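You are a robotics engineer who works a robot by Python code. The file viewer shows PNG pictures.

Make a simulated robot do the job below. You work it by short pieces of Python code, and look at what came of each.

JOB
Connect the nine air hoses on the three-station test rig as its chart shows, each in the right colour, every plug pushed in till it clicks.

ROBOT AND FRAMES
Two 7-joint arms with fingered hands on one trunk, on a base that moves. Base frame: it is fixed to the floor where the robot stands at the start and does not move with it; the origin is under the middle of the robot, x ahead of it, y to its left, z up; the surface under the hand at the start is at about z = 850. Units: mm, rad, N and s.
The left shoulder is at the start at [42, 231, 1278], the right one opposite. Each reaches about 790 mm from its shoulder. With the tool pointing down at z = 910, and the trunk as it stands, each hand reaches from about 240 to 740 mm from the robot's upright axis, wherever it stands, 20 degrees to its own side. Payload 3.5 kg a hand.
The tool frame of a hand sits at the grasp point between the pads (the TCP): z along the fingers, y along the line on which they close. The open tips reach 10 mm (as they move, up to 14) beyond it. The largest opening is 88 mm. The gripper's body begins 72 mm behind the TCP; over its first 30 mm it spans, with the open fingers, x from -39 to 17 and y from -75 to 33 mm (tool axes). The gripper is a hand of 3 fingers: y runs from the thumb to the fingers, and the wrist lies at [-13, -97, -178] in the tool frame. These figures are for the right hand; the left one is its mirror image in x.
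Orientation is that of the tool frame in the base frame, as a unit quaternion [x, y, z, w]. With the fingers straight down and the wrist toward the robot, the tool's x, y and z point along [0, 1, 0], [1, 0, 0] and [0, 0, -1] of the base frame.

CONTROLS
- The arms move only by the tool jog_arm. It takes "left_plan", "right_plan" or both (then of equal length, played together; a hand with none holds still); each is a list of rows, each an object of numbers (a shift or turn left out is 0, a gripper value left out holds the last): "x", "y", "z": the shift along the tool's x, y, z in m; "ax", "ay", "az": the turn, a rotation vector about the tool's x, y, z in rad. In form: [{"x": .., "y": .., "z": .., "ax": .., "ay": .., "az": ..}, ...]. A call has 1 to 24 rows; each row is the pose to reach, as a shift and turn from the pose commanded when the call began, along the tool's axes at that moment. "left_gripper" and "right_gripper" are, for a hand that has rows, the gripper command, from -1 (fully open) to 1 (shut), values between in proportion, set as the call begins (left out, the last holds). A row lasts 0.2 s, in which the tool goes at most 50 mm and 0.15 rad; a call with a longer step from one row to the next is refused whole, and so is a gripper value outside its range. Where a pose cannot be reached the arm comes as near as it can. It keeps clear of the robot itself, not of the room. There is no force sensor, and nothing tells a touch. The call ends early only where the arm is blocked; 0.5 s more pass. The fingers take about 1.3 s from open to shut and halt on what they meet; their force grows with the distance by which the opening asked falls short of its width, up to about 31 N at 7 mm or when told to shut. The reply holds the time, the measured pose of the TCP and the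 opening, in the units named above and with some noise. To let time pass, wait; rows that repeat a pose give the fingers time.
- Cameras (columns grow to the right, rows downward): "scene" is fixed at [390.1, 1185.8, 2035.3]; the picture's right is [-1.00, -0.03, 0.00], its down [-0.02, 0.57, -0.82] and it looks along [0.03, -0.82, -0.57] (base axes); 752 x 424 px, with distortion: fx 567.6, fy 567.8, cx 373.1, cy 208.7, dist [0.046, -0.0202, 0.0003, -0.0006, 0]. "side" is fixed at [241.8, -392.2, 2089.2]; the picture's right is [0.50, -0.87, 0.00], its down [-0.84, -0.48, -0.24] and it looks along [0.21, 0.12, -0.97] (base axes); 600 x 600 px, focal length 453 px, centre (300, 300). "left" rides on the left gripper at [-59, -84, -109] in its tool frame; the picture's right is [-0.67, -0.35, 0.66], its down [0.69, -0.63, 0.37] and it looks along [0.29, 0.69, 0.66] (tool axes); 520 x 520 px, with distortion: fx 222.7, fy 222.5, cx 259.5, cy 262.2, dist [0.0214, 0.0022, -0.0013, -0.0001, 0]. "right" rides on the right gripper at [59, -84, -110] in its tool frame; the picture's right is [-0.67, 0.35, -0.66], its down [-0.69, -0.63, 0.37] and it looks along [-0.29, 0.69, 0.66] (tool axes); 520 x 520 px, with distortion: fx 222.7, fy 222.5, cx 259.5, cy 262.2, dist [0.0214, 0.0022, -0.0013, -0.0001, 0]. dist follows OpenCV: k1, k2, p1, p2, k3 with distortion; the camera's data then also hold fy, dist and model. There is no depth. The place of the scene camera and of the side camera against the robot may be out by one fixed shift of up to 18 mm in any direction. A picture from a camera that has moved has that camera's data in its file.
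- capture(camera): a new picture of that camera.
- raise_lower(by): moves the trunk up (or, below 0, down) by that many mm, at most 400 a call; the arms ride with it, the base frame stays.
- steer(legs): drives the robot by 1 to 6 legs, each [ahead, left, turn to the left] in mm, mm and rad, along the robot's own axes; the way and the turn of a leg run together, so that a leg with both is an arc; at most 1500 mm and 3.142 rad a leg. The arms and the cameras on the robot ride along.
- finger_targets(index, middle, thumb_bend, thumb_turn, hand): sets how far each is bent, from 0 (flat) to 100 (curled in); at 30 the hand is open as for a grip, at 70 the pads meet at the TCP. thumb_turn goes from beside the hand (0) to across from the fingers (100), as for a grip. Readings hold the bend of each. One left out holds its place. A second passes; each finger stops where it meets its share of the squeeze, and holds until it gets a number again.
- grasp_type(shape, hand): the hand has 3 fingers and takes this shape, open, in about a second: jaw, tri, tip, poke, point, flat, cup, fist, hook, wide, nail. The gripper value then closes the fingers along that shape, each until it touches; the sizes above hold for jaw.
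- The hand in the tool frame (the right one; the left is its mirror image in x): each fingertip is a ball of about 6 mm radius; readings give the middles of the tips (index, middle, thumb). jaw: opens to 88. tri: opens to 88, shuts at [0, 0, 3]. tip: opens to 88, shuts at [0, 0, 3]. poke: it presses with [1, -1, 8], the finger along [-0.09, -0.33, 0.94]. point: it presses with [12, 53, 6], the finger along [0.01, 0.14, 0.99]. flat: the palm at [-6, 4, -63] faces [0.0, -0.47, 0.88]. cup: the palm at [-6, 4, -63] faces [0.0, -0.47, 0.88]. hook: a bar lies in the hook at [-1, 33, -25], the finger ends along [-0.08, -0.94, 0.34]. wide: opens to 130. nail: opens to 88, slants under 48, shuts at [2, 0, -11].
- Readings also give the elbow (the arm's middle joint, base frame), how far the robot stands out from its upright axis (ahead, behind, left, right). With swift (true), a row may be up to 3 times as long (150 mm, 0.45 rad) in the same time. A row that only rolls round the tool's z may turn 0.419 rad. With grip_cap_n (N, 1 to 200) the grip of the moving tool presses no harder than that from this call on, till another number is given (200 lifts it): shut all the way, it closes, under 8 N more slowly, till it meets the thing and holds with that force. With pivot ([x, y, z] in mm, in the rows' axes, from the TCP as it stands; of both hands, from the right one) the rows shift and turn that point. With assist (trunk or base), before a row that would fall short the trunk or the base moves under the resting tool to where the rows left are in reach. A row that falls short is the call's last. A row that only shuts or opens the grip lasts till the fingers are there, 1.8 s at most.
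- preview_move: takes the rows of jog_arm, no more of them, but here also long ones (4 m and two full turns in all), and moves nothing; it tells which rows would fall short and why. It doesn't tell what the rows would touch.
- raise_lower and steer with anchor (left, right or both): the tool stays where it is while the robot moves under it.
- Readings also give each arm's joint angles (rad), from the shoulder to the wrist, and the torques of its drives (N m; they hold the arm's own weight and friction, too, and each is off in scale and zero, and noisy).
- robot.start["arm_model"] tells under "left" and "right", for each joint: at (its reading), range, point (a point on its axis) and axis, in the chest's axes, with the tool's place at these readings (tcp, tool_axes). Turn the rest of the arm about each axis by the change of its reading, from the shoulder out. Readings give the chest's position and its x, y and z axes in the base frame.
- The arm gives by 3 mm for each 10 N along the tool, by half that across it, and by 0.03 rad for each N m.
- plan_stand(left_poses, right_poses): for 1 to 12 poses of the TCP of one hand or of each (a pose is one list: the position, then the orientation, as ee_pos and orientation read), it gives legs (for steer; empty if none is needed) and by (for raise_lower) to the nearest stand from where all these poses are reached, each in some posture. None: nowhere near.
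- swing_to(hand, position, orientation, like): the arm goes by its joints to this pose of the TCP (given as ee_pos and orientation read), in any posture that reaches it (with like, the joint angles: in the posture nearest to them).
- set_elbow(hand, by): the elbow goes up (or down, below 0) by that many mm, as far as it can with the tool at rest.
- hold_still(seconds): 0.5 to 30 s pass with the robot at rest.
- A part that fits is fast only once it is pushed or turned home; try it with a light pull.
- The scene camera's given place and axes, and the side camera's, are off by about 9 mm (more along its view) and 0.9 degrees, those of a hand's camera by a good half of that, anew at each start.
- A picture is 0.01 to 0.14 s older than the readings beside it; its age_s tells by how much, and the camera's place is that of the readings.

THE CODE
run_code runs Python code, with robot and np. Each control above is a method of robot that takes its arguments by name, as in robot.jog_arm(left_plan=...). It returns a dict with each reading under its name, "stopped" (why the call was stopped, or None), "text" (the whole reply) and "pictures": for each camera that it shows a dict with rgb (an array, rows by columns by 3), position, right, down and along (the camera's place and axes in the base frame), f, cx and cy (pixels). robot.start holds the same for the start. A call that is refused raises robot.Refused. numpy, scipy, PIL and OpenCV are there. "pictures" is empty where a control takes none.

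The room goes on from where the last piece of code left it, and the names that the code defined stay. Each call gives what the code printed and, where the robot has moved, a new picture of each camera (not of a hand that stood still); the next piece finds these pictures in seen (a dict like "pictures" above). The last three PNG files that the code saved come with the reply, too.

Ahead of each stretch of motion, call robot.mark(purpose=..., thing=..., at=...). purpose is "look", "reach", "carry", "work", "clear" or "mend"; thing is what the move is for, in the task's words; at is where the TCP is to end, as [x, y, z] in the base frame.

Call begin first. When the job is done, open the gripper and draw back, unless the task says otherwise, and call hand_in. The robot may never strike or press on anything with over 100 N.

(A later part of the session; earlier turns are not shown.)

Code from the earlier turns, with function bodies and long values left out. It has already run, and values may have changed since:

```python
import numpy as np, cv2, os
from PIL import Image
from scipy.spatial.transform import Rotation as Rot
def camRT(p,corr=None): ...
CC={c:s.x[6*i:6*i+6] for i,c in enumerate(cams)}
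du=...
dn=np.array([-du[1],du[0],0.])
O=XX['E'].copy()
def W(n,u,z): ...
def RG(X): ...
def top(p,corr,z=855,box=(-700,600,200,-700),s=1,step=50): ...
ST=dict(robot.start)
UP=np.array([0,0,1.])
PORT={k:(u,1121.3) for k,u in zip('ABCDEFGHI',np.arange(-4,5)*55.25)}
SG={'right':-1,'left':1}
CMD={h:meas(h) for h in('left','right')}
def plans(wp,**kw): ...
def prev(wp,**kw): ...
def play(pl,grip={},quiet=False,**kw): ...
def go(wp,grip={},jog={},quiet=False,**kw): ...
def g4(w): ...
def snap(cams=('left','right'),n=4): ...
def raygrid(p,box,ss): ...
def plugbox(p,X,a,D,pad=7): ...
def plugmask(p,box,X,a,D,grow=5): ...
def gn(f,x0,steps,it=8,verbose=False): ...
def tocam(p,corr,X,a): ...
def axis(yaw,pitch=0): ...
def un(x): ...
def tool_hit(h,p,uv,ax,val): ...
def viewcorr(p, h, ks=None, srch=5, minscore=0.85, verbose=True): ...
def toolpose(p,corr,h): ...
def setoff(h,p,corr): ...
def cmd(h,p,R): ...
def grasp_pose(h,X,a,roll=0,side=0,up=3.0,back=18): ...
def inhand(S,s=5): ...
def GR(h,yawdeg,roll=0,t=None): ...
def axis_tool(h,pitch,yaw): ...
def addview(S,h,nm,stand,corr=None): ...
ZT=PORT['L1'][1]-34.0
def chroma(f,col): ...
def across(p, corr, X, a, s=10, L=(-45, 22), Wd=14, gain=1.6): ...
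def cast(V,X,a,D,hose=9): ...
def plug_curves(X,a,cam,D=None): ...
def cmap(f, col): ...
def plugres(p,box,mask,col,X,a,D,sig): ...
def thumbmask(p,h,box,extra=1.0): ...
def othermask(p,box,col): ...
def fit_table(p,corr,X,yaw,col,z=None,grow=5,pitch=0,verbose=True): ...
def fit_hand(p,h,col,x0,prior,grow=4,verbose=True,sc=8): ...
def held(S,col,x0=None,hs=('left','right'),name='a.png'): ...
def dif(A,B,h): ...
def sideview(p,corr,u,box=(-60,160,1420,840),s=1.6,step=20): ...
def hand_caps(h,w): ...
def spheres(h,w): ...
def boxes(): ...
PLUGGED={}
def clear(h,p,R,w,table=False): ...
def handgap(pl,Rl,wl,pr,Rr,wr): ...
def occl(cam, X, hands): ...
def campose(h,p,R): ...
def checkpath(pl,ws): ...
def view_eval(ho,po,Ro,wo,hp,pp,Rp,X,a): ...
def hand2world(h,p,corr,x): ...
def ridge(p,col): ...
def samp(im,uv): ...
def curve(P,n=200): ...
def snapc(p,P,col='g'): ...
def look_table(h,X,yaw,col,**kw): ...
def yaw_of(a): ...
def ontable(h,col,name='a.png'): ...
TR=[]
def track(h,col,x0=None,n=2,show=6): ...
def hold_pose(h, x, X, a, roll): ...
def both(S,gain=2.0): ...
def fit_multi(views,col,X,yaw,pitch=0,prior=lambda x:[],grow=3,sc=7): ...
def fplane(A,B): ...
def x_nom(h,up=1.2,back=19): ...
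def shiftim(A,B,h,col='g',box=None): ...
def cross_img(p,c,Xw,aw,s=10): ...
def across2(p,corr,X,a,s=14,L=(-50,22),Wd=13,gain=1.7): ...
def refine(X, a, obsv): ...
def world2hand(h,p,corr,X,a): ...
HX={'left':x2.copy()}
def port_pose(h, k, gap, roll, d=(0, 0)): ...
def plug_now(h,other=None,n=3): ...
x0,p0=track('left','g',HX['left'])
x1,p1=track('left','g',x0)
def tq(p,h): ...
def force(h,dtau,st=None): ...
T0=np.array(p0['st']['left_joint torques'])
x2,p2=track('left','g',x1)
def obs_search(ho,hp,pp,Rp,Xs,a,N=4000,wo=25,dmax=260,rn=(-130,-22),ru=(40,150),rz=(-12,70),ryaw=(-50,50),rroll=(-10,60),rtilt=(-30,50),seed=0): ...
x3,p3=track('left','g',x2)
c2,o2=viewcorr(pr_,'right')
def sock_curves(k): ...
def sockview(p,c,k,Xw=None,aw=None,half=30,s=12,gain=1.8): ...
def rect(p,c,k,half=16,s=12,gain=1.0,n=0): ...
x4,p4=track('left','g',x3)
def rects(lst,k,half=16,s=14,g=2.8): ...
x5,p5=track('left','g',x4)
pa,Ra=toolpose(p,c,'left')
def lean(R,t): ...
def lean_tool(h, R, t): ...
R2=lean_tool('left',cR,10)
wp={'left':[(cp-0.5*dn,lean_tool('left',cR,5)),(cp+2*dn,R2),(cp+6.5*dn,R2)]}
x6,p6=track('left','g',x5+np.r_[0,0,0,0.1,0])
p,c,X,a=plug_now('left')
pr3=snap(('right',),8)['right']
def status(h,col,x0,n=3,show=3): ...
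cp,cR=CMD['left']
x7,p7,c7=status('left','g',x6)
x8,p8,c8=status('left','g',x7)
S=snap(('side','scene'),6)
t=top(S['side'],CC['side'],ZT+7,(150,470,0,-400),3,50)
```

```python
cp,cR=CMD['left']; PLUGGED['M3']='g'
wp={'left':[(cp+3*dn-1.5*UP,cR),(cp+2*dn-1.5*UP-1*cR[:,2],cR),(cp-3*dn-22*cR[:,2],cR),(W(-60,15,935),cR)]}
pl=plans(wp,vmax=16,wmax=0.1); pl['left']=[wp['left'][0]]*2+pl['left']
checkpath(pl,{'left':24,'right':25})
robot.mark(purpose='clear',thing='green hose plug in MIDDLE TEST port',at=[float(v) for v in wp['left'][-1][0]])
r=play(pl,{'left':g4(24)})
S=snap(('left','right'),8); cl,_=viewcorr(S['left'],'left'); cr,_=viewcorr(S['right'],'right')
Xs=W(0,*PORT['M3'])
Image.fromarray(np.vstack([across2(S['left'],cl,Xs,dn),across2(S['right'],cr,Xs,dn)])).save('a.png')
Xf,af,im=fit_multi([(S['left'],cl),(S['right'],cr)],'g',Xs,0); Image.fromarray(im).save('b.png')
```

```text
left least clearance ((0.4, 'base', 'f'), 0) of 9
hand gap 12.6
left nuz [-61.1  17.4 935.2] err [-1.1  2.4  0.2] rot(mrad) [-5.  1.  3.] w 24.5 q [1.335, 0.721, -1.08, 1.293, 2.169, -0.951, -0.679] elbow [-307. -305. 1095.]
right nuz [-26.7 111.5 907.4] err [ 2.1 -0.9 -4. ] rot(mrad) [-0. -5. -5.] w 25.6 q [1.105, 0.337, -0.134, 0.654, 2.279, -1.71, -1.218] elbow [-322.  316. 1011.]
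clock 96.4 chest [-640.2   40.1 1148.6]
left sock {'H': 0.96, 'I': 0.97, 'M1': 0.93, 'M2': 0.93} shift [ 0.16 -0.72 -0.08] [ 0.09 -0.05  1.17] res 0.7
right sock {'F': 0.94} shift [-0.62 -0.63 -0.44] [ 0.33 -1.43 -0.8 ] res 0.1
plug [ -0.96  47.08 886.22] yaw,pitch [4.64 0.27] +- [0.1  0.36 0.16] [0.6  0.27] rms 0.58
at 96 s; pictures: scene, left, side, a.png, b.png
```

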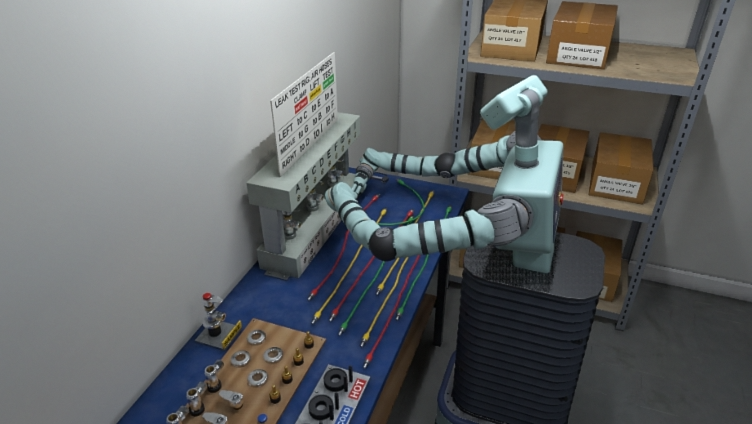

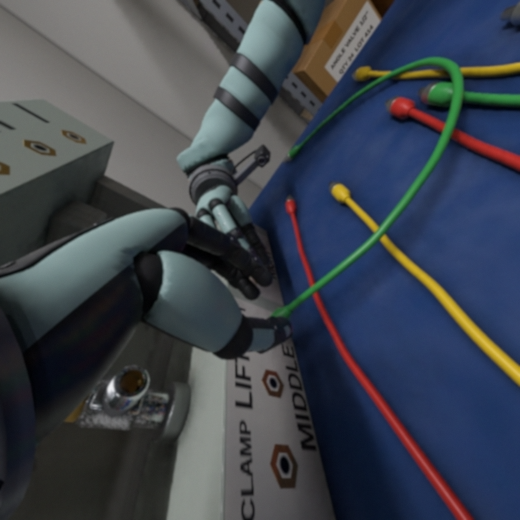

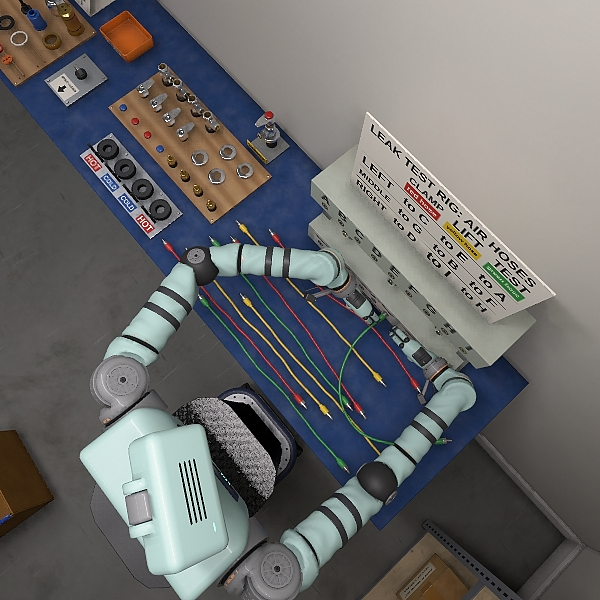

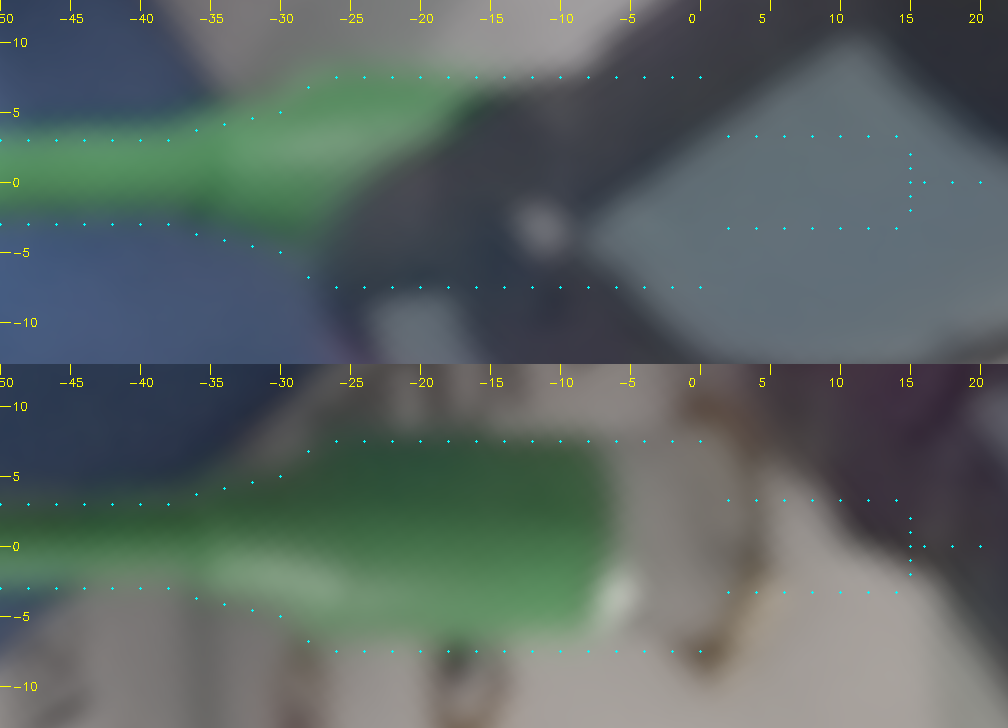

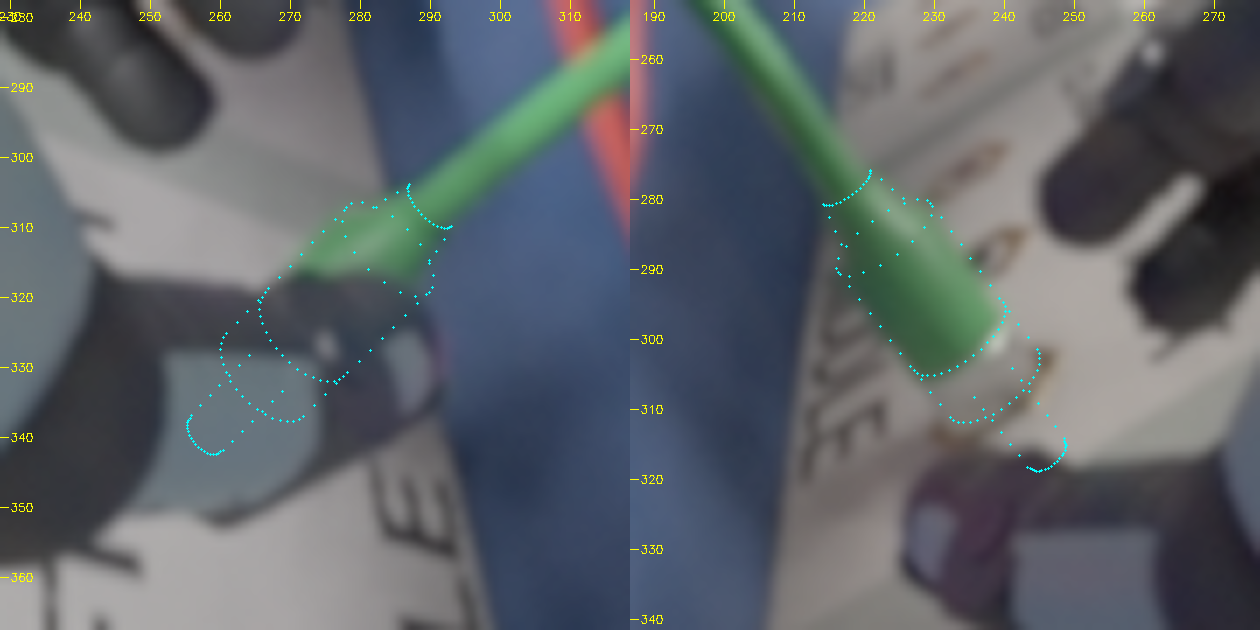

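```python
HX['right']=np.array([-21.,0,-1.5,0,0.06]); OFF={h:(np.zeros(3),np.eye(3)) for h in('left','right')}
pF,RF=port_pose('right','F',4,0); XF=W(-19,*PORT['F'])
print(clear('right',*port_pose('right','F',-15,0),9)[:3])
res=obs_search('left','right',pF,RF,XF,dn,N=7000,rn=(-120,-25),ru=(30,130),rz=(-130,0),ryaw=(-40,50),rroll=(20,110),rtilt=(-20,60),dmax=215)
R0=CMD['left'][1]
res=[(Rot.from_matrix(GR('left',*x[3:])@R0.T).magnitude(),x,e) for d,x,e in res if e['oc'][:4].min()>0.5 and e['clr'][0]>10 and e['gap']>15]
res.sort(key=lambda r:r[0]*60+r[2]['d']); print(len(res))
for r_ in res[:20]: print(round(r_[0],2),r_[1],r_[2])
```

```text
[(-1.8, 'beam', 'f'), (27.8, 'chart', 'w'), (59.7, 'valve0', 'f')]
128
1.16 [ -27.  -12. 1057.   37.   38.   50.] {'oc': array([ 4.1,  2.2,  1.6,  2.6,  6.9, 11. ]), 'uv': array([214., 207.]), 'd': 198, 'elev': -29, 'behind': 56, 'clr': (21.3, 'beam', 'f'), 'gap': 24}
0.98 [ -37.    4. 1042.   36.   45.   32.] {'oc': array([ 2.5,  1.1,  0.8,  2.2,  6.9, 11. ]), 'uv': array([213., 218.]), 'd': 211, 'elev': -27, 'behind': 56, 'clr': (36.7, 'beam', 'f'), 'gap': 32}
1.43 [ -34.   -3. 1113.    5.   82.   57.] {'oc': array([ 3.6,  1.4,  0.6,  1.8,  6.9, 10.9]), 'uv': array([330., 272.]), 'd': 186, 'elev': -28, 'behind': 54, 'clr': (20.9, 'beam', 'f'), 'gap': 16}
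2.14 [ -35.   -8. 1116.   41.  108.   57.] {'oc': array([13.4, 10.3,  7.5,  4.5,  6.9, 11. ]), 'uv': array([378., 258.]), 'd': 144, 'elev': -37, 'behind': 51, 'clr': (23.0, 'beam', 't'), 'gap': 21}
1.24 [ -33.  -39. 1050.   48.   24.   53.] {'oc': array([ 2.9,  1.4,  1.1,  2.5,  6.9, 11. ]), 'uv': array([173., 176.]), 'd': 199, 'elev': -26, 'behind': 58, 'clr': (28.2, 'beam', 'f'), 'gap': 32}
1.64 [ -36.   -6. 1115.   34.   90.   40.] {'oc': array([ 5.5,  3.8,  3.1,  3.7,  6.9, 11. ]), 'uv': array([350., 268.]), 'd': 176, 'elev': -30, 'behind': 57, 'clr': (24.6, 'beam', 'f'), 'gap': 19}
1.2 [ -31.   14. 1062.   49.   73.   -1.] {'oc': array([ 5.1,  2.1,  0.6,  1.3,  6.8, 10.8]), 'uv': array([265., 241.]), 'd': 206, 'elev': -31, 'behind': 49, 'clr': (21.5, 'beam', 'f'), 'gap': 26}
1.18 [ -34.  -20. 1039.   47.   43.   38.] {'oc': array([ 4.5,  2.6,  1.9,  2.8,  6.9, 11. ]), 'uv': array([212., 181.]), 'd': 208, 'elev': -29, 'behind': 56, 'clr': (36.4, 'beam', 'f'), 'gap': 42}
1.62 [ -34.  -13. 1118.   39.   97.   20.] {'oc': array([ 5.1,  2.5,  1.2,  1.8,  6.9, 10.8]), 'uv': array([360., 290.]), 'd': 183, 'elev': -31, 'behind': 51, 'clr': (22.7, 'beam', 'f'), 'gap': 30}
1.26 [ -25.    4. 1076.   -6.   77.   55.] {'oc': array([ 8.2,  4.2,  1.4,  0.6,  5.9, 10.3]), 'uv': array([284., 257.]), 'd': 205, 'elev': -36, 'behind': 41, 'clr': (12.2, 'beam', 'f'), 'gap': 26}
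1.18 [ -43.  -35. 1045.   46.   25.   50.] {'oc': array([ 2.1,  0.9,  1. ,  1.9,  6.9, 11. ]), 'uv': array([178., 184.]), 'd': 210, 'elev': -24, 'behind': 59, 'clr': (38.9, 'beam', 'f'), 'gap': 38}
1.42 [ -43.   -9. 1099.   30.   70.   49.] {'oc': array([ 3.6,  2.2,  1.9,  3. ,  6.9, 11. ]), 'uv': array([313., 237.]), 'd': 196, 'elev': -27, 'behind': 58, 'clr': (29.5, 'beam', 'f'), 'gap': 21}
1.23 [ -36.    6. 1045.   38.   48.   47.] {'oc': array([2.5, 2.9, 3.3, 3.8, 5.8, 6.1]), 'uv': array([219., 221.]), 'd': 210, 'elev': -33, 'behind': 54, 'clr': (36.3, 'beam', 'f'), 'gap': 31}
1.56 [ -45.  -35. 1090.   48.   60.   53.] {'oc': array([ 5.2,  3.6,  3. ,  3.7,  6.9, 11. ]), 'uv': array([300., 173.]), 'd': 190, 'elev': -29, 'behind': 58, 'clr': (29.1, 'beam', 'f'), 'gap': 34}
1.8 [ -40.  -39. 1119.   44.   97.   36.] {'oc': array([ 4.9,  2.8,  2. ,  2.7,  6.9, 11. ]), 'uv': array([412., 248.]), 'd': 176, 'elev': -30, 'behind': 54, 'clr': (30.6, 'beam', 't'), 'gap': 51}
1.54 [ -25.    6. 1082.    2.   90.   60.] {'oc': array([ 8.7,  5.6,  3.7,  3.1,  6.9, 10.9]), 'uv': array([306., 253.]), 'd': 192, 'elev': -39, 'behind': 47, 'clr': (12.4, 'beam', 'f'), 'gap': 24}
1.41 [ -33.   14. 1068.   40.   78.   28.] {'oc': array([ 8.1,  5.5,  4. ,  3.8,  6.9, 11. ]), 'uv': array([279., 241.]), 'd': 201, 'elev': -37, 'behind': 51, 'clr': (22.3, 'beam', 'f'), 'gap': 20}
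2.08 [ -35.  -57. 1107.   48.  110.   41.] {'oc': array([ 9.5,  6.4,  4.3,  3.5,  6.9, 10.8]), 'uv': array([464., 212.]), 'd': 162, 'elev': -41, 'behind': 46, 'clr': (24.2, 'beam', 't'), 'gap': 73}
1.29 [ -37.  -13. 1049.   41.   41.   54.] {'oc': array([6.7, 4.5, 3.4, 3.7, 6.9, 8.5]), 'uv': array([213., 204.]), 'd': 209, 'elev': -33, 'behind': 54, 'clr': (35.1, 'beam', 'f'), 'gap': 35}
1.57 [ -39.  -13. 1089.   29.   78.   54.] {'oc': array([ 7. ,  4.8,  3.5,  3.6,  6.9, 11. ]), 'uv': array([320., 225.]), 'd': 193, 'elev': -34, 'behind': 53, 'clr': (27.5, 'beam', 'f'), 'gap': 29}
at 96 s; pictures: none, as the robot has not moved
```

```python
def ownline(h,p,c,x,s=15):
    X,a=hand2world(h,p,c,x); T=X+s*a; R,t=camRT(p,c); e=np.cross(a,t-X); e/=np.linalg.norm(e); return T,e
for nm,pp_,xx in(('before',p0,x0),('touch',p1,x1),('stuck',p2,x2),('stuck2',p3,x3),('in4',p4,x4),('in11',p5,x5),('home',p6,x6),('home',p7,x7),('pull',p8,x8)):
    cc,_=viewcorr(pp_,'left',verbose=False); out=[]
    for s in(15,0,-27):
        T,e=ownline('left',pp_,cc,xx,s); out.append(round(float((T-W(RG(T)[0],*PORT['M3']))@e),2))
    print(nm,'perp offsets at tip,shoulder,rear',out,'e',RG(O+e).round(2))
```

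```text
before perp offsets at tip,shoulder,rear [-1.0, -0.72, -0.23] e [0.02 0.65 0.76]
touch perp offsets at tip,shoulder,rear [-1.09, -0.04, 1.86] e [0.07 0.62 0.78]
stuck perp offsets at tip,shoulder,rear [-0.85, 0.1, 1.82] e [0.06 0.62 0.78]
stuck2 perp offsets at tip,shoulder,rear [-0.86, -0.02, 1.5] e [0.06 0.63 0.78]
in4 perp offsets at tip,shoulder,rear [0.57, 0.45, 0.24] e [-0.01  0.66  0.75]
in11 perp offsets at tip,shoulder,rear [0.62, 0.93, 1.48] e [0.02 0.65 0.76]
home perp offsets at tip,shoulder,rear [-0.21, 0.22, 1.0] e [0.03 0.61 0.79]
home perp offsets at tip,shoulder,rear [0.04, 0.37, 0.95] e [0.02 0.61 0.79]
pull perp offsets at tip,shoulder,rear [0.11, 0.47, 1.11] e [0.02 0.61 0.8 ]
at 96 s; pictures: none, as the robot has not moved
```

```python
def obs_find(ho,hp,k,roll,gap=22,N=5000,seed=1,top=10,**kw):
    pp,Rp=port_pose(hp,k,gap,roll); Xs=W(-15-gap,*PORT[k]); Sx=W(0,*PORT[k]); pin,Rin=port_pose(hp,k,-17,roll); Rin=lean_tool(hp,Rin,10)
    eo=np.cross(dn,campose(hp,pp,Rp)[1]-Xs); eo/=np.linalg.norm(eo)
    a=dict(rn=(-70,-20),ru=(55,130),rz=(-15,50),ryaw=(-25,25),rroll=(0,50),rtilt=(-10,30),dmax=270); a.update(kw)
    res=obs_search(ho,hp,pp,Rp,Xs,dn,N=N,seed=seed,**a); out=[]
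    for d,x,e in res:
        if e['oc'][:2].min()<3.5 or e['clr'][0]<9 or e['gap']<16: continue
        po,Ro=W(*x[:3]),GR(ho,*x[3:]); tc=campose(ho,po,Ro)[1]; ec=np.cross(dn,tc-Xs); ec/=np.linalg.norm(ec); sn=np.linalg.norm(np.cross(eo,ec))
        os_=occl(tc,np.array([Sx,Sx+9*ec,Sx-9*ec]),[(ho,po,Ro,25),(hp,pp,Rp,10)]).min()
        if os_<1.5: continue
        out.append((d/sn-3*min(e['oc'][2],3),x,round(sn,2),round(os_,1),e))
    out.sort(key=lambda r:r[0])
    for r_ in out[:top]: print(round(r_[0]),*r_[1:])
    return out
o=obs_find('left','right','F',0,N=8000)
```

```text
221 [ -24.  -15. 1159.  -21.   18.   20.] 0.98 4.9 {'oc': array([ 6.7,  6.6,  1.4, -4.5, -4.4,  0.8]), 'uv': array([282., 283.]), 'd': 221, 'elev': 24, 'behind': 12, 'clr': (11.0, 'beam', 't'), 'gap': 16}
231 [ -31.  -16. 1158.  -16.   29.   23.] 0.95 5.2 {'oc': array([10.5,  4.9, -0.2, -5. , -2.3,  3. ]), 'uv': array([297., 288.]), 'd': 219, 'elev': 16, 'behind': 19, 'clr': (19.7, 'beam', 't'), 'gap': 18}
232 [ -27.  -18. 1169.   -7.   36.   15.] 0.96 8.8 {'oc': array([10.2,  4.6, -0.3, -5.8, -2.5,  3. ]), 'uv': array([312., 293.]), 'd': 222, 'elev': 19, 'behind': 18, 'clr': (13.5, 'beam', 'f'), 'gap': 19}
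232 [ -27.  -16. 1163.   -7.   44.   14.] 0.93 6.0 {'oc': array([10.7,  5. ,  0.1, -4.8, -1.8,  3.3]), 'uv': array([315., 300.]), 'd': 216, 'elev': 13, 'behind': 19, 'clr': (12.7, 'beam', 'w'), 'gap': 19}
234 [ -24.  -20. 1162.  -15.   40.   20.] 0.93 7.0 {'oc': array([12.4,  6.4,  1.4, -3.7, -2.6,  2.3]), 'uv': array([312., 294.]), 'd': 221, 'elev': 13, 'behind': 15, 'clr': (12.2, 'beam', 'f'), 'gap': 25}
236 [ -37.  -21. 1156.    8.   32.   -6.] 0.98 3.3 {'oc': array([ 8.9,  3.5, -1.3, -6.5, -1.9,  3.5]), 'uv': array([283., 289.]), 'd': 227, 'elev': 22, 'behind': 20, 'clr': (17.3, 'beam', 'f'), 'gap': 22}
236 [ -33.  -21. 1145.  -13.   21.   26.] 0.95 1.7 {'oc': array([ 3.5,  3.6, -1.4, -5.3, -1.2,  4.1]), 'uv': array([277., 273.]), 'd': 220, 'elev': 16, 'behind': 22, 'clr': (21.5, 'beam', 'f'), 'gap': 21}
237 [ -35.  -20. 1171.    3.   26.   -3.] 1.0 1.5 {'oc': array([ 9. ,  3.7, -1.2, -6.5, -2.8,  2.6]), 'uv': array([289., 294.]), 'd': 232, 'elev': 29, 'behind': 17, 'clr': (18.7, 'beam', 'f'), 'gap': 17}
237 [ -25.  -27. 1170.  -16.   23.   18.] 0.98 8.7 {'oc': array([11.9,  6.1,  1. , -5. , -3.9,  1.5]), 'uv': array([295., 284.]), 'd': 235, 'elev': 23, 'behind': 13, 'clr': (14.0, 'beam', 't'), 'gap': 26}
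237 [ -27.  -19. 1159.    0.   44.   10.] 0.93 9.0 {'oc': array([ 9.6,  4. , -0.8, -5.5, -1.1,  4.1]), 'uv': array([314., 293.]), 'd': 218, 'elev': 13, 'behind': 22, 'clr': (11.9, 'beam', 'f'), 'gap': 23}
at 96 s; pictures: none, as the robot has not moved
```

```python
Xg=W(-106,395,ZT+7.5); ag=axis(np.radians(-36))
gp,gR=grasp_pose('right',Xg,ag,roll=2,side=0,up=-0.6,back=20.5)
def obs_pose(ho,k):
    u,z=PORT[k]
    return (W(-30,u-SG[ho]*75,z+40),GR(ho,-10*SG[ho],28,15))
po,Ro=obs_pose('left','F')
wp={'right':[(W(-70,200,925),GR('right',-8,22,10)),(gp+45*UP-8*du,GR('right',-32,4,1)),(gp+28*UP,gR)],
    'left':[(W(-80,0,1040),GR('left',-6,20,13)),(W(-55,-16,1140),Ro),(po,Ro)]}
pl=plans(wp,vmax=42,wmax=0.13); checkpath(pl,{'left':24,'right':24}); prev(wp,vmax=42,wmax=0.13)
```

```text
right least clearance ((21.8, 'base', 'f'), 0) of 10
left least clearance ((17.7, 'beam', 'f'), 9) of 10
hand gap 70.0
10 every row is in reach
left fingertips at the last pose, as now bent (base frame): [[558.0, -417.0, 1167.0], [571.0, -422.0, 1170.0], [578.0, -390.0, 1151.0]]
right fingertips at the last pose, as now bent (base frame): [[363.0, -740.0, 885.0], [371.0, -751.0, 885.0], [337.0, -765.0, 885.0]]
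at 96 s; pictures: scene, side
```

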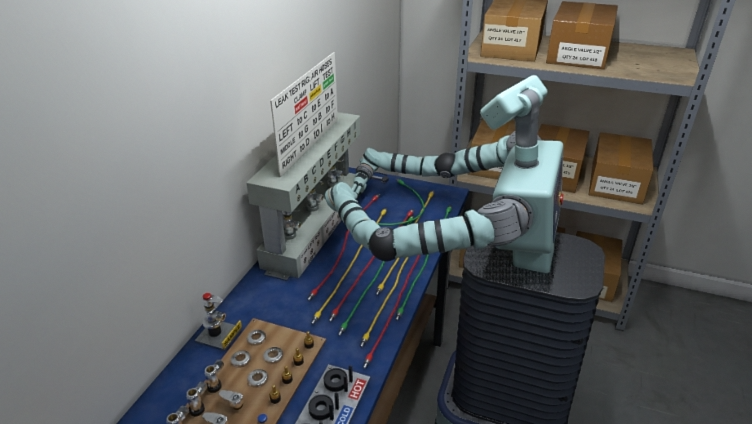

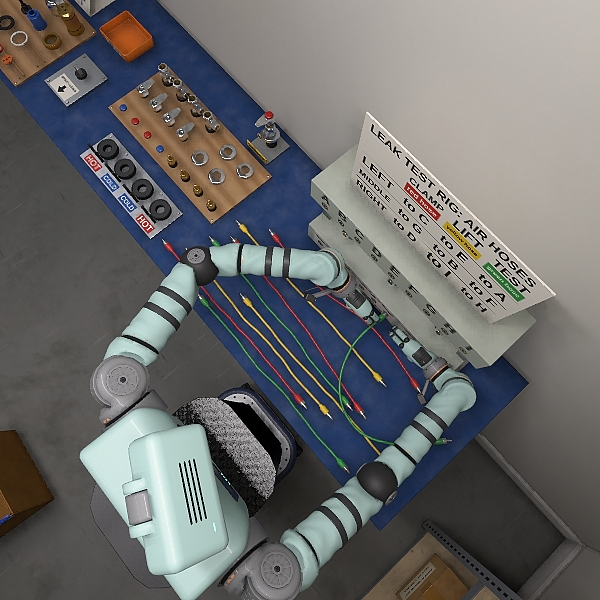

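```python
robot.mark(purpose='reach',thing='green hose, second plug',at=[float(v) for v in gp])
r=play(pl,{'right':g4(21.5)})
f,p,c,im=look_table('right',Xg,np.radians(-36),'g'); Image.fromarray(im).save('a.png')
```

```text
left nuz [ -30.1  -19.4 1162.1] err [-0.1  0.6 -0.3] rot(mrad) [-4. -2. -3.] w 24.5 q [1.552, 0.653, -0.593, 0.878, 2.578, -1.641, -0.731] elbow [-292. -273. 1163.]
right nuz [-123.8  386.3  887.6] err [-1.2  3.4  0.4] rot(mrad) [-1. -0.  3.] w 23.0 q [0.597, 1.014, -0.202, 1.513, 1.946, -1.511, -0.288] elbow [-456.  514. 1013.]
clock 99.3 chest [-640.4   41.8 1147.2]
right sock {'L1': 0.94, 'L2': 0.94, 'L3': 0.96, 'M1': 0.95, 'R1': 0.95, 'R2': 0.95, 'R3': 0.96} shift [ 0.28  0.9  -0.55] [ 2.25 -0.35  0.88] res 1.6
right actual [-122.84  384.53  885.85] off [-0.27  1.6  -1.37] [0.   2.03 2.47]
plug [-107.66  392.38] yaw deg -33.6 rms 1.67
at 99 s; pictures: scene, right, left, side, a.png
```

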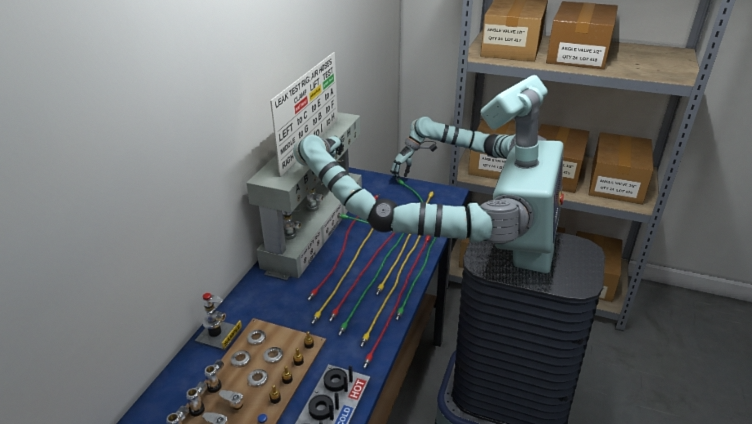

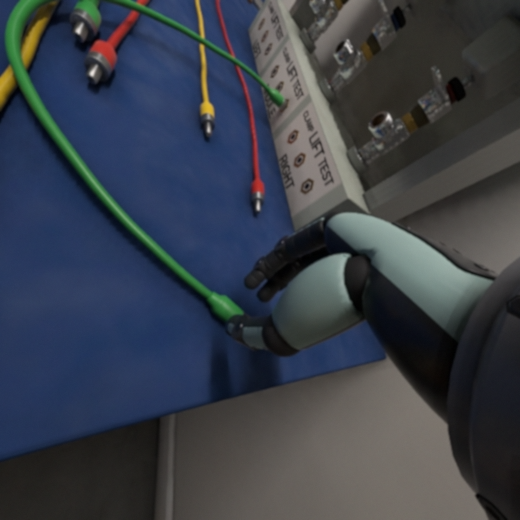

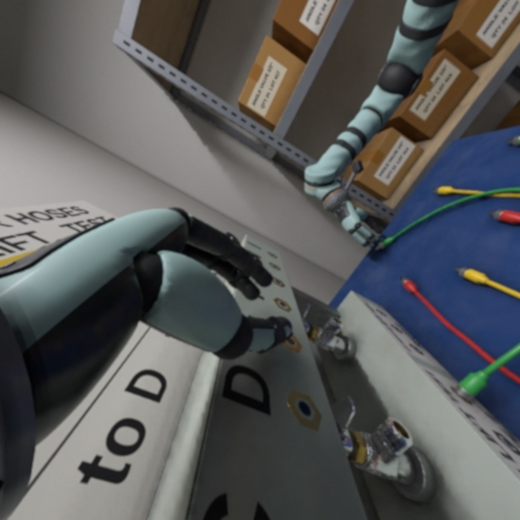

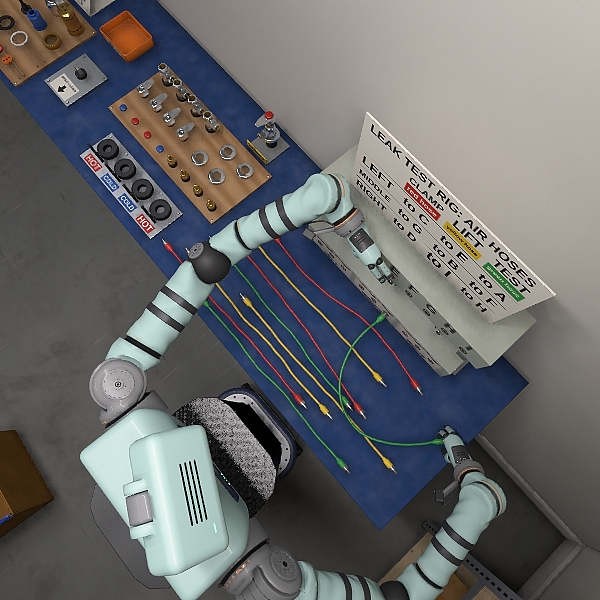

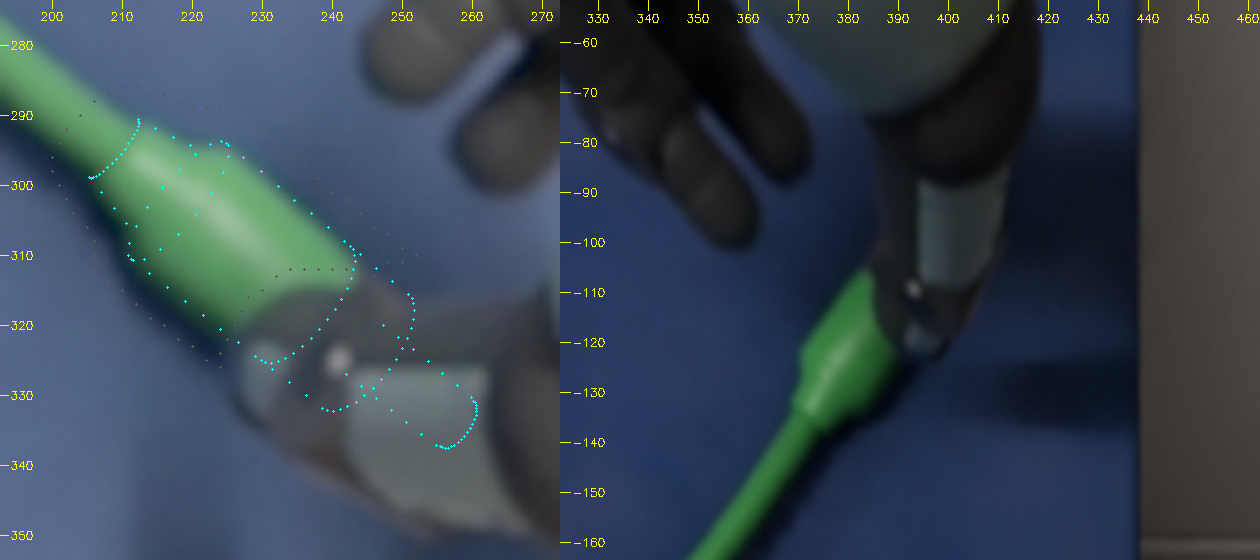

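```python
Xg,ag=f[0],f[1]
gp,gR=grasp_pose('right',Xg,ag,roll=2,side=0,up=-0.6,back=20.5)
r=go({'right':[cmd('right',gp+12*UP,gR),cmd('right',gp,gR)]},vmax=12,wmax=0.06)
x,p=ontable('right','g')
```

```text
left nuz [ -30.3  -19.7 1162.2] err [-0.3  0.3 -0.2] rot(mrad) [-4. -0. -3.] w 24.5 q [1.552, 0.653, -0.593, 0.878, 2.578, -1.639, -0.731] elbow [-292. -273. 1163.]
right nuz [-124.1  378.5  859. ] err [ 0.4 -0.9 -1.6] rot(mrad) [-1. -2. -5.] w 23.0 q [0.581, 0.967, -0.218, 1.48, 1.92, -1.492, -0.36] elbow [-457.  507. 1000.]
clock 100.5 chest [-640.6   41.6 1147.2]
right sock {'L1': 0.93, 'L2': 0.95, 'L3': 0.93, 'M1': 0.95, 'R1': 0.95, 'R2': 0.95, 'R3': 0.95} shift [ 0.06 -0.24 -0.24] [3.41 0.42 3.32] res 1.5
right actual [-123.6   378.06  859.73] off [ 0.86 -1.36 -0.87] [ 1.64  1.97 -4.47]
right shoulder [-21.4   -2.63  -0.51] pitch,yaw [-3.13 -0.98] +- [1.31 1.  ] at s=-18 [-3.43 -2.33  0.47] rms 0.7
at 100 s; pictures: scene, right, side, a.png
```

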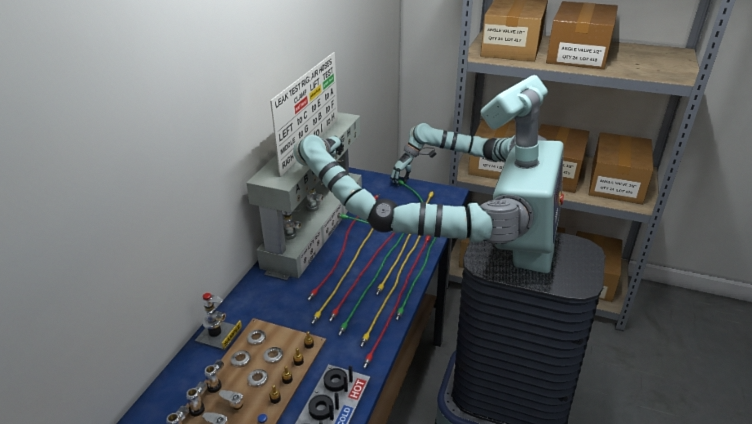

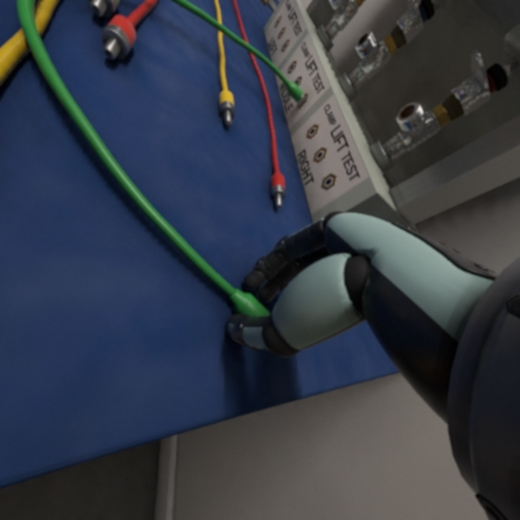

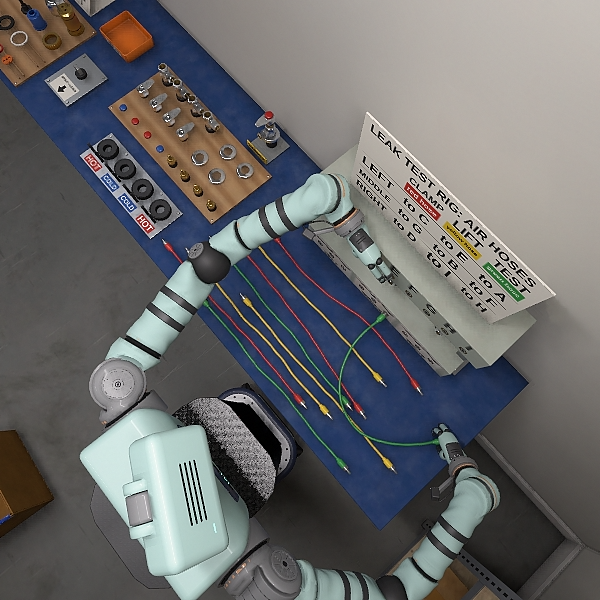

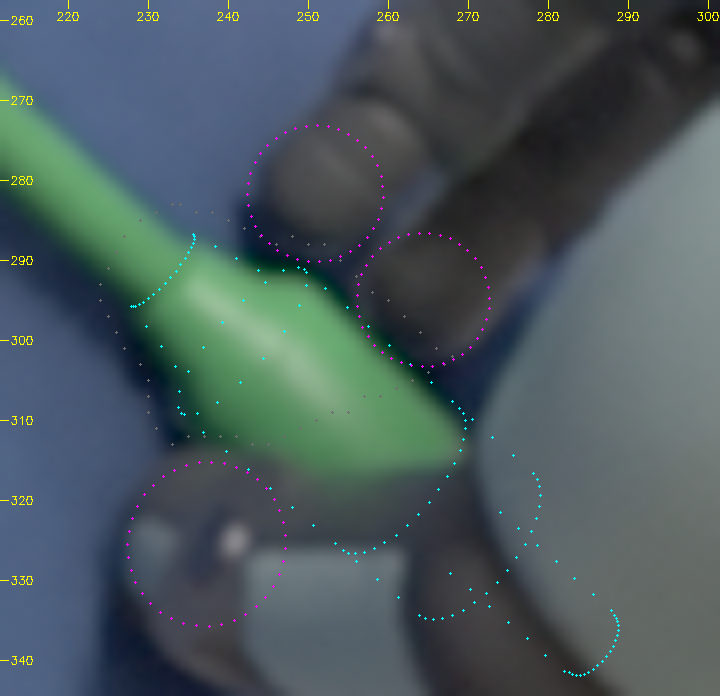

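```python
TR.clear(); cp,cR=CMD['right']
r=play({'right':[(cp,cR)]},{'right':g4(5)},quiet=True,grip_cap_n=14)
xa,pa_=track('right','g',x)
robot.mark(purpose='carry',thing='green hose, second plug, to port F',at=[float(v) for v in port_pose('right','F',22,0)[0]])
r=go({'right':[(cp+30*UP-5*du,cR)]},vmax=10,wmax=0.05)
xb,pb_=track('right','g',xa); shiftim(pa_,pb_,'right')
```

```text
t 102.0 w 10.3 [[6.4, 10.4, 3.4], [-9.7, 10.3, 3.0], [-0.1, -11.7, 2.7]]
right shoulder [-22.65  -0.81   3.02] pitch,yaw [ 3.12 -1.48] +- [0.61 0.52] at s=-18 [-4.68 -0.34  2.04] rms 0.7
left nuz [ -30.2  -19.5 1162.1] err [-0.2  0.5 -0.3] rot(mrad) [-4. -2. -3.] w 24.5 q [1.552, 0.653, -0.593, 0.88, 2.578, -1.639, -0.731] elbow [-292. -273. 1163.]
right nuz [-125.   374.4  890.5] err [-0.6 -0.  -0.1] rot(mrad) [-1. -2.  4.] w 12.4 q [0.614, 1.016, -0.222, 1.529, 1.969, -1.527, -0.288] elbow [-455.  517. 1016.]
clock 103.4 chest [-640.4   41.7 1147.2]
t 103.4 w 12.4 [[4.8, 9.9, 3.1], [-9.2, 10.3, 2.8], [-0.1, -11.7, 2.7]]
right shoulder [-22.76  -0.79   3.4 ] pitch,yaw [ 6.   -0.53] +- [0.81 0.58] at s=-18 [-4.86 -0.63  1.52] rms 0.71
shift px [0.95 0.22] rot deg -1.0
at 103 s; pictures: scene, right, side, t.png
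```

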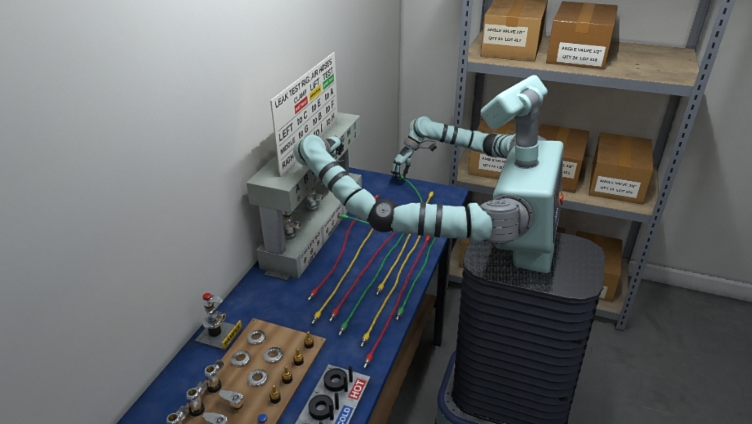

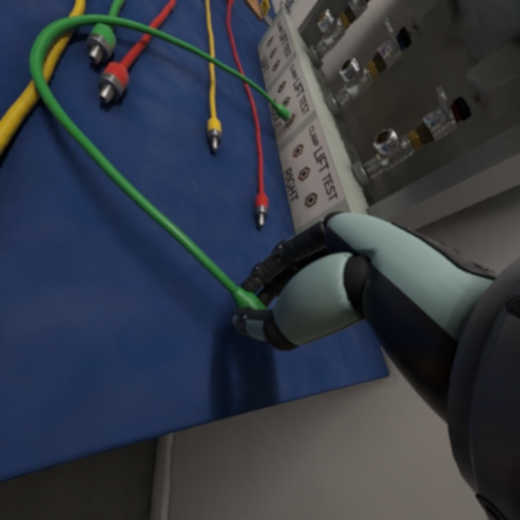

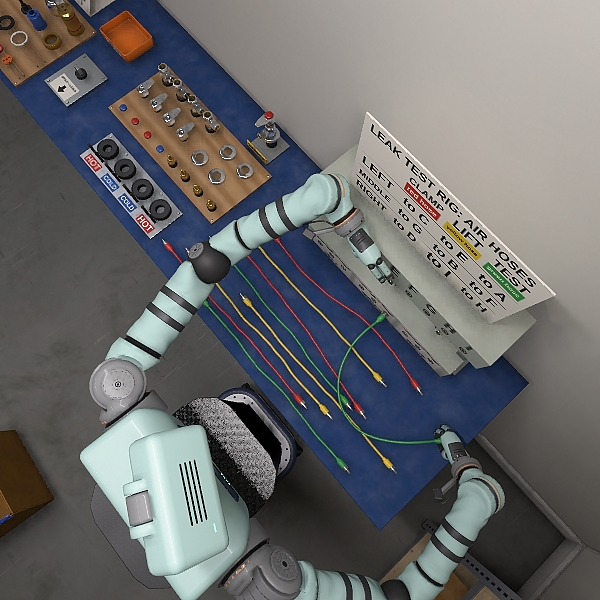

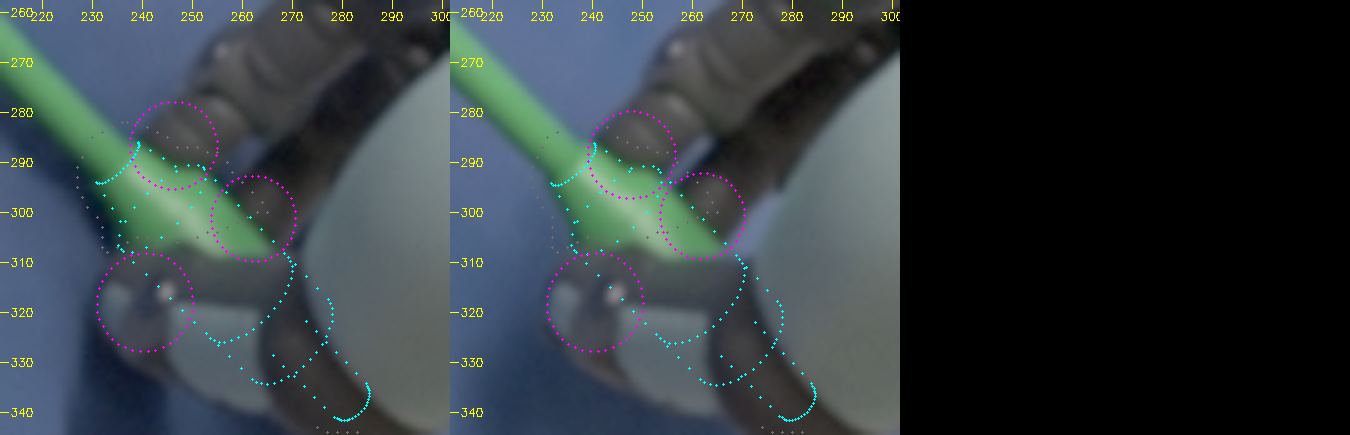

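```python
HX['right']=np.array([-22.7,-1.5,1.5,0,np.radians(-3)]); OFF['right']=(np.zeros(3),np.eye(3))
def arc(h,kl,ku,X0,a0,roll1,ts,gap=22,roll0=2):
    ul,zl=PORT[kl]; n0,u0,z0=RG(X0); u1,z1=PORT[ku]
    r0,f0=np.hypot(u0-ul,z0-zl),np.arctan2(z0-zl,u0-ul); r1,f1=np.hypot(u1-ul,z1-zl),np.arctan2(z1-zl,u1-ul)
    if f0<-np.pi/2: f0+=2*np.pi
    v0=RG(O+a0)[1:]; out=[]
    for t in ts:
        r,f=r0+(r1-r0)*t,f0+(f1-f0)*t; d=f-f0; v=np.array([[np.cos(d),-np.sin(d)],[np.sin(d),np.cos(d)]])@v0*(1-t)
        a=dn*np.sqrt(1-v@v)+du*v[0]+UP*v[1]; n=n0+(-15-gap-n0)*t**2
        out.append(hold_pose(h,HX[h],W(n,ul+r*np.cos(f),zl+r*np.sin(f)),a,roll0+(roll1-roll0)*t))
    return out
cp,cR=CMD['right']; X0=cp+cR@HX['right'][:3]; a0=cR@axis_tool('right',*HX['right'][3:])
A=arc('right','M3','F',X0,a0,-15,np.linspace(0,1,10)[1:])
print([RG(w[0]).round() for w in A])
pl=plans({'right':A},vmax=22,wmax=0.06); checkpath(pl,{'left':24,'right':10}); prev({'right':A},vmax=22,wmax=0.06)
r=go({'right':A[:3]},vmax=20,wmax=0.06)
xc,pc_=track('right','g',xb); shiftim(pb_,pc_,'right')
```

```text
[array([-125.,  359.,  944.]), array([-123.,  336.,  993.]), array([-120.,  305., 1035.]), array([-114.,  268., 1070.]), array([-107.,  228., 1097.]), array([ -98.,  184., 1116.]), array([ -87.,  140., 1127.]), array([ -74.,   96., 1129.]), array([ -60.,   54., 1124.])]
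right least clearance ((36.6, 'beam', 'p'), 21) of 22
hand gap 2.4
22 every row is in reach
right fingertips at the last pose, as now bent (base frame): [[515.0, -453.0, 1117.0], [529.0, -457.0, 1117.0], [515.0, -475.0, 1124.0]]
left nuz [ -30.4  -19.3 1162.4] err [-0.4  0.7 -0. ] rot(mrad) [-4. -2. -3.] w 24.5 q [1.553, 0.654, -0.593, 0.883, 2.576, -1.637, -0.728] elbow [-290. -274. 1161.]
right nuz [-119.2  303.7 1034.5] err [ 0.4 -1.2 -0.4] rot(mrad) [ 0. -5. -2.] w 12.5 q [1.016, 1.096, -0.379, 1.682, 2.122, -1.787, -0.086] elbow [-392.  504. 1096.]
clock 105.7 chest [-639.6   40.6 1148.1]
t 105.7 w 12.5 [[4.8, 9.9, 3.1], [-9.2, 10.3, 2.8], [1.0, -12.9, 2.1]]
right shoulder [-23.2   -2.41  -0.06] pitch,yaw [-1.49 -4.38] +- [0.88 0.53] at s=-18 [-5.26 -1.04  0.41] rms 1.03
shift px [0.56 0.68] rot deg -0.63
at 106 s; pictures: scene, right, side, t.png
```

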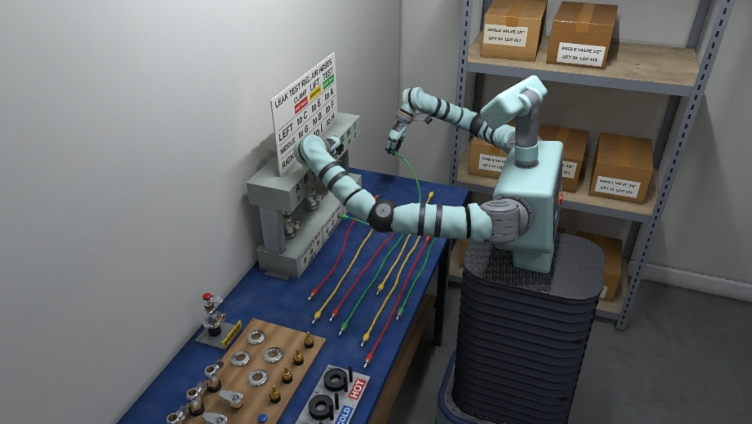

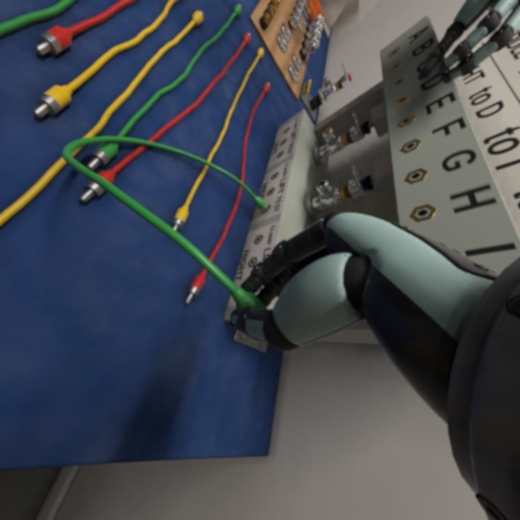

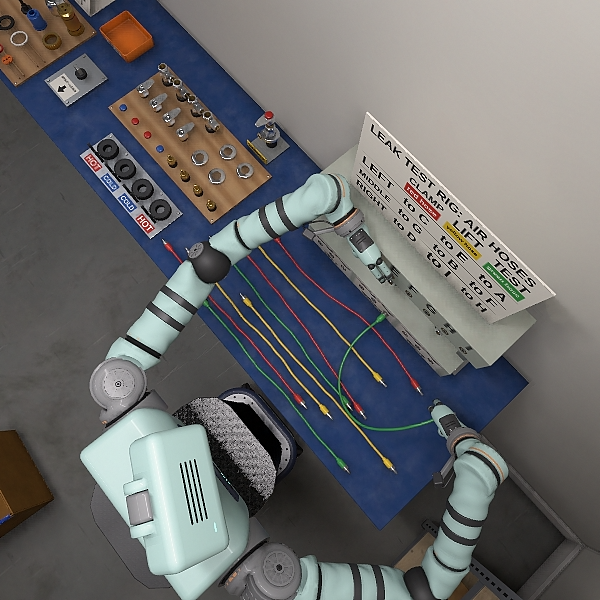

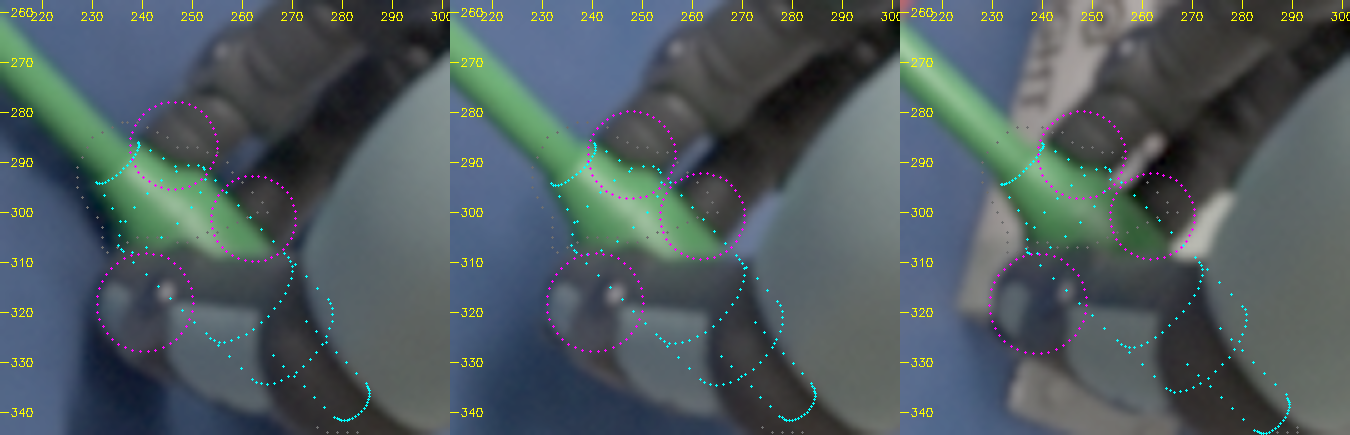

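```python
r=go({'right':A[3:6]},vmax=20,wmax=0.06)
xd,pd_=track('right','g',xc); shiftim(pb_,pd_,'right')
```

```text
left nuz [ -30.3  -19.9 1162.5] err [-0.3  0.1  0.1] rot(mrad) [-4. -2. -3.] w 24.5 q [1.55, 0.653, -0.593, 0.885, 2.576, -1.637, -0.73] elbow [-291. -276. 1164.]
right nuz [ -97.4  182.8 1115.2] err [ 0.6 -1.7 -0.9] rot(mrad) [-3.  2. -4.] w 11.0 q [1.489, 0.838, -0.632, 1.419, 2.285, -2.032, 0.012] elbow [-309.  411. 1164.]
clock 108.3 chest [-639.    39.9 1147.9]
t 108.3 w 11.0 [[4.8, 9.9, 3.1], [-9.2, 10.3, 2.8], [1.0, -12.9, 2.1]]
right shoulder [-22.08  -2.45  -2.64] pitch,yaw [-8.48 -4.99] +- [0.88 0.68] at s=-18 [-4.35 -0.88 -0.  ] rms 1.07
shift px [2.63 3.27] rot deg -5.05
at 108 s; pictures: scene, right, side, t.png
```

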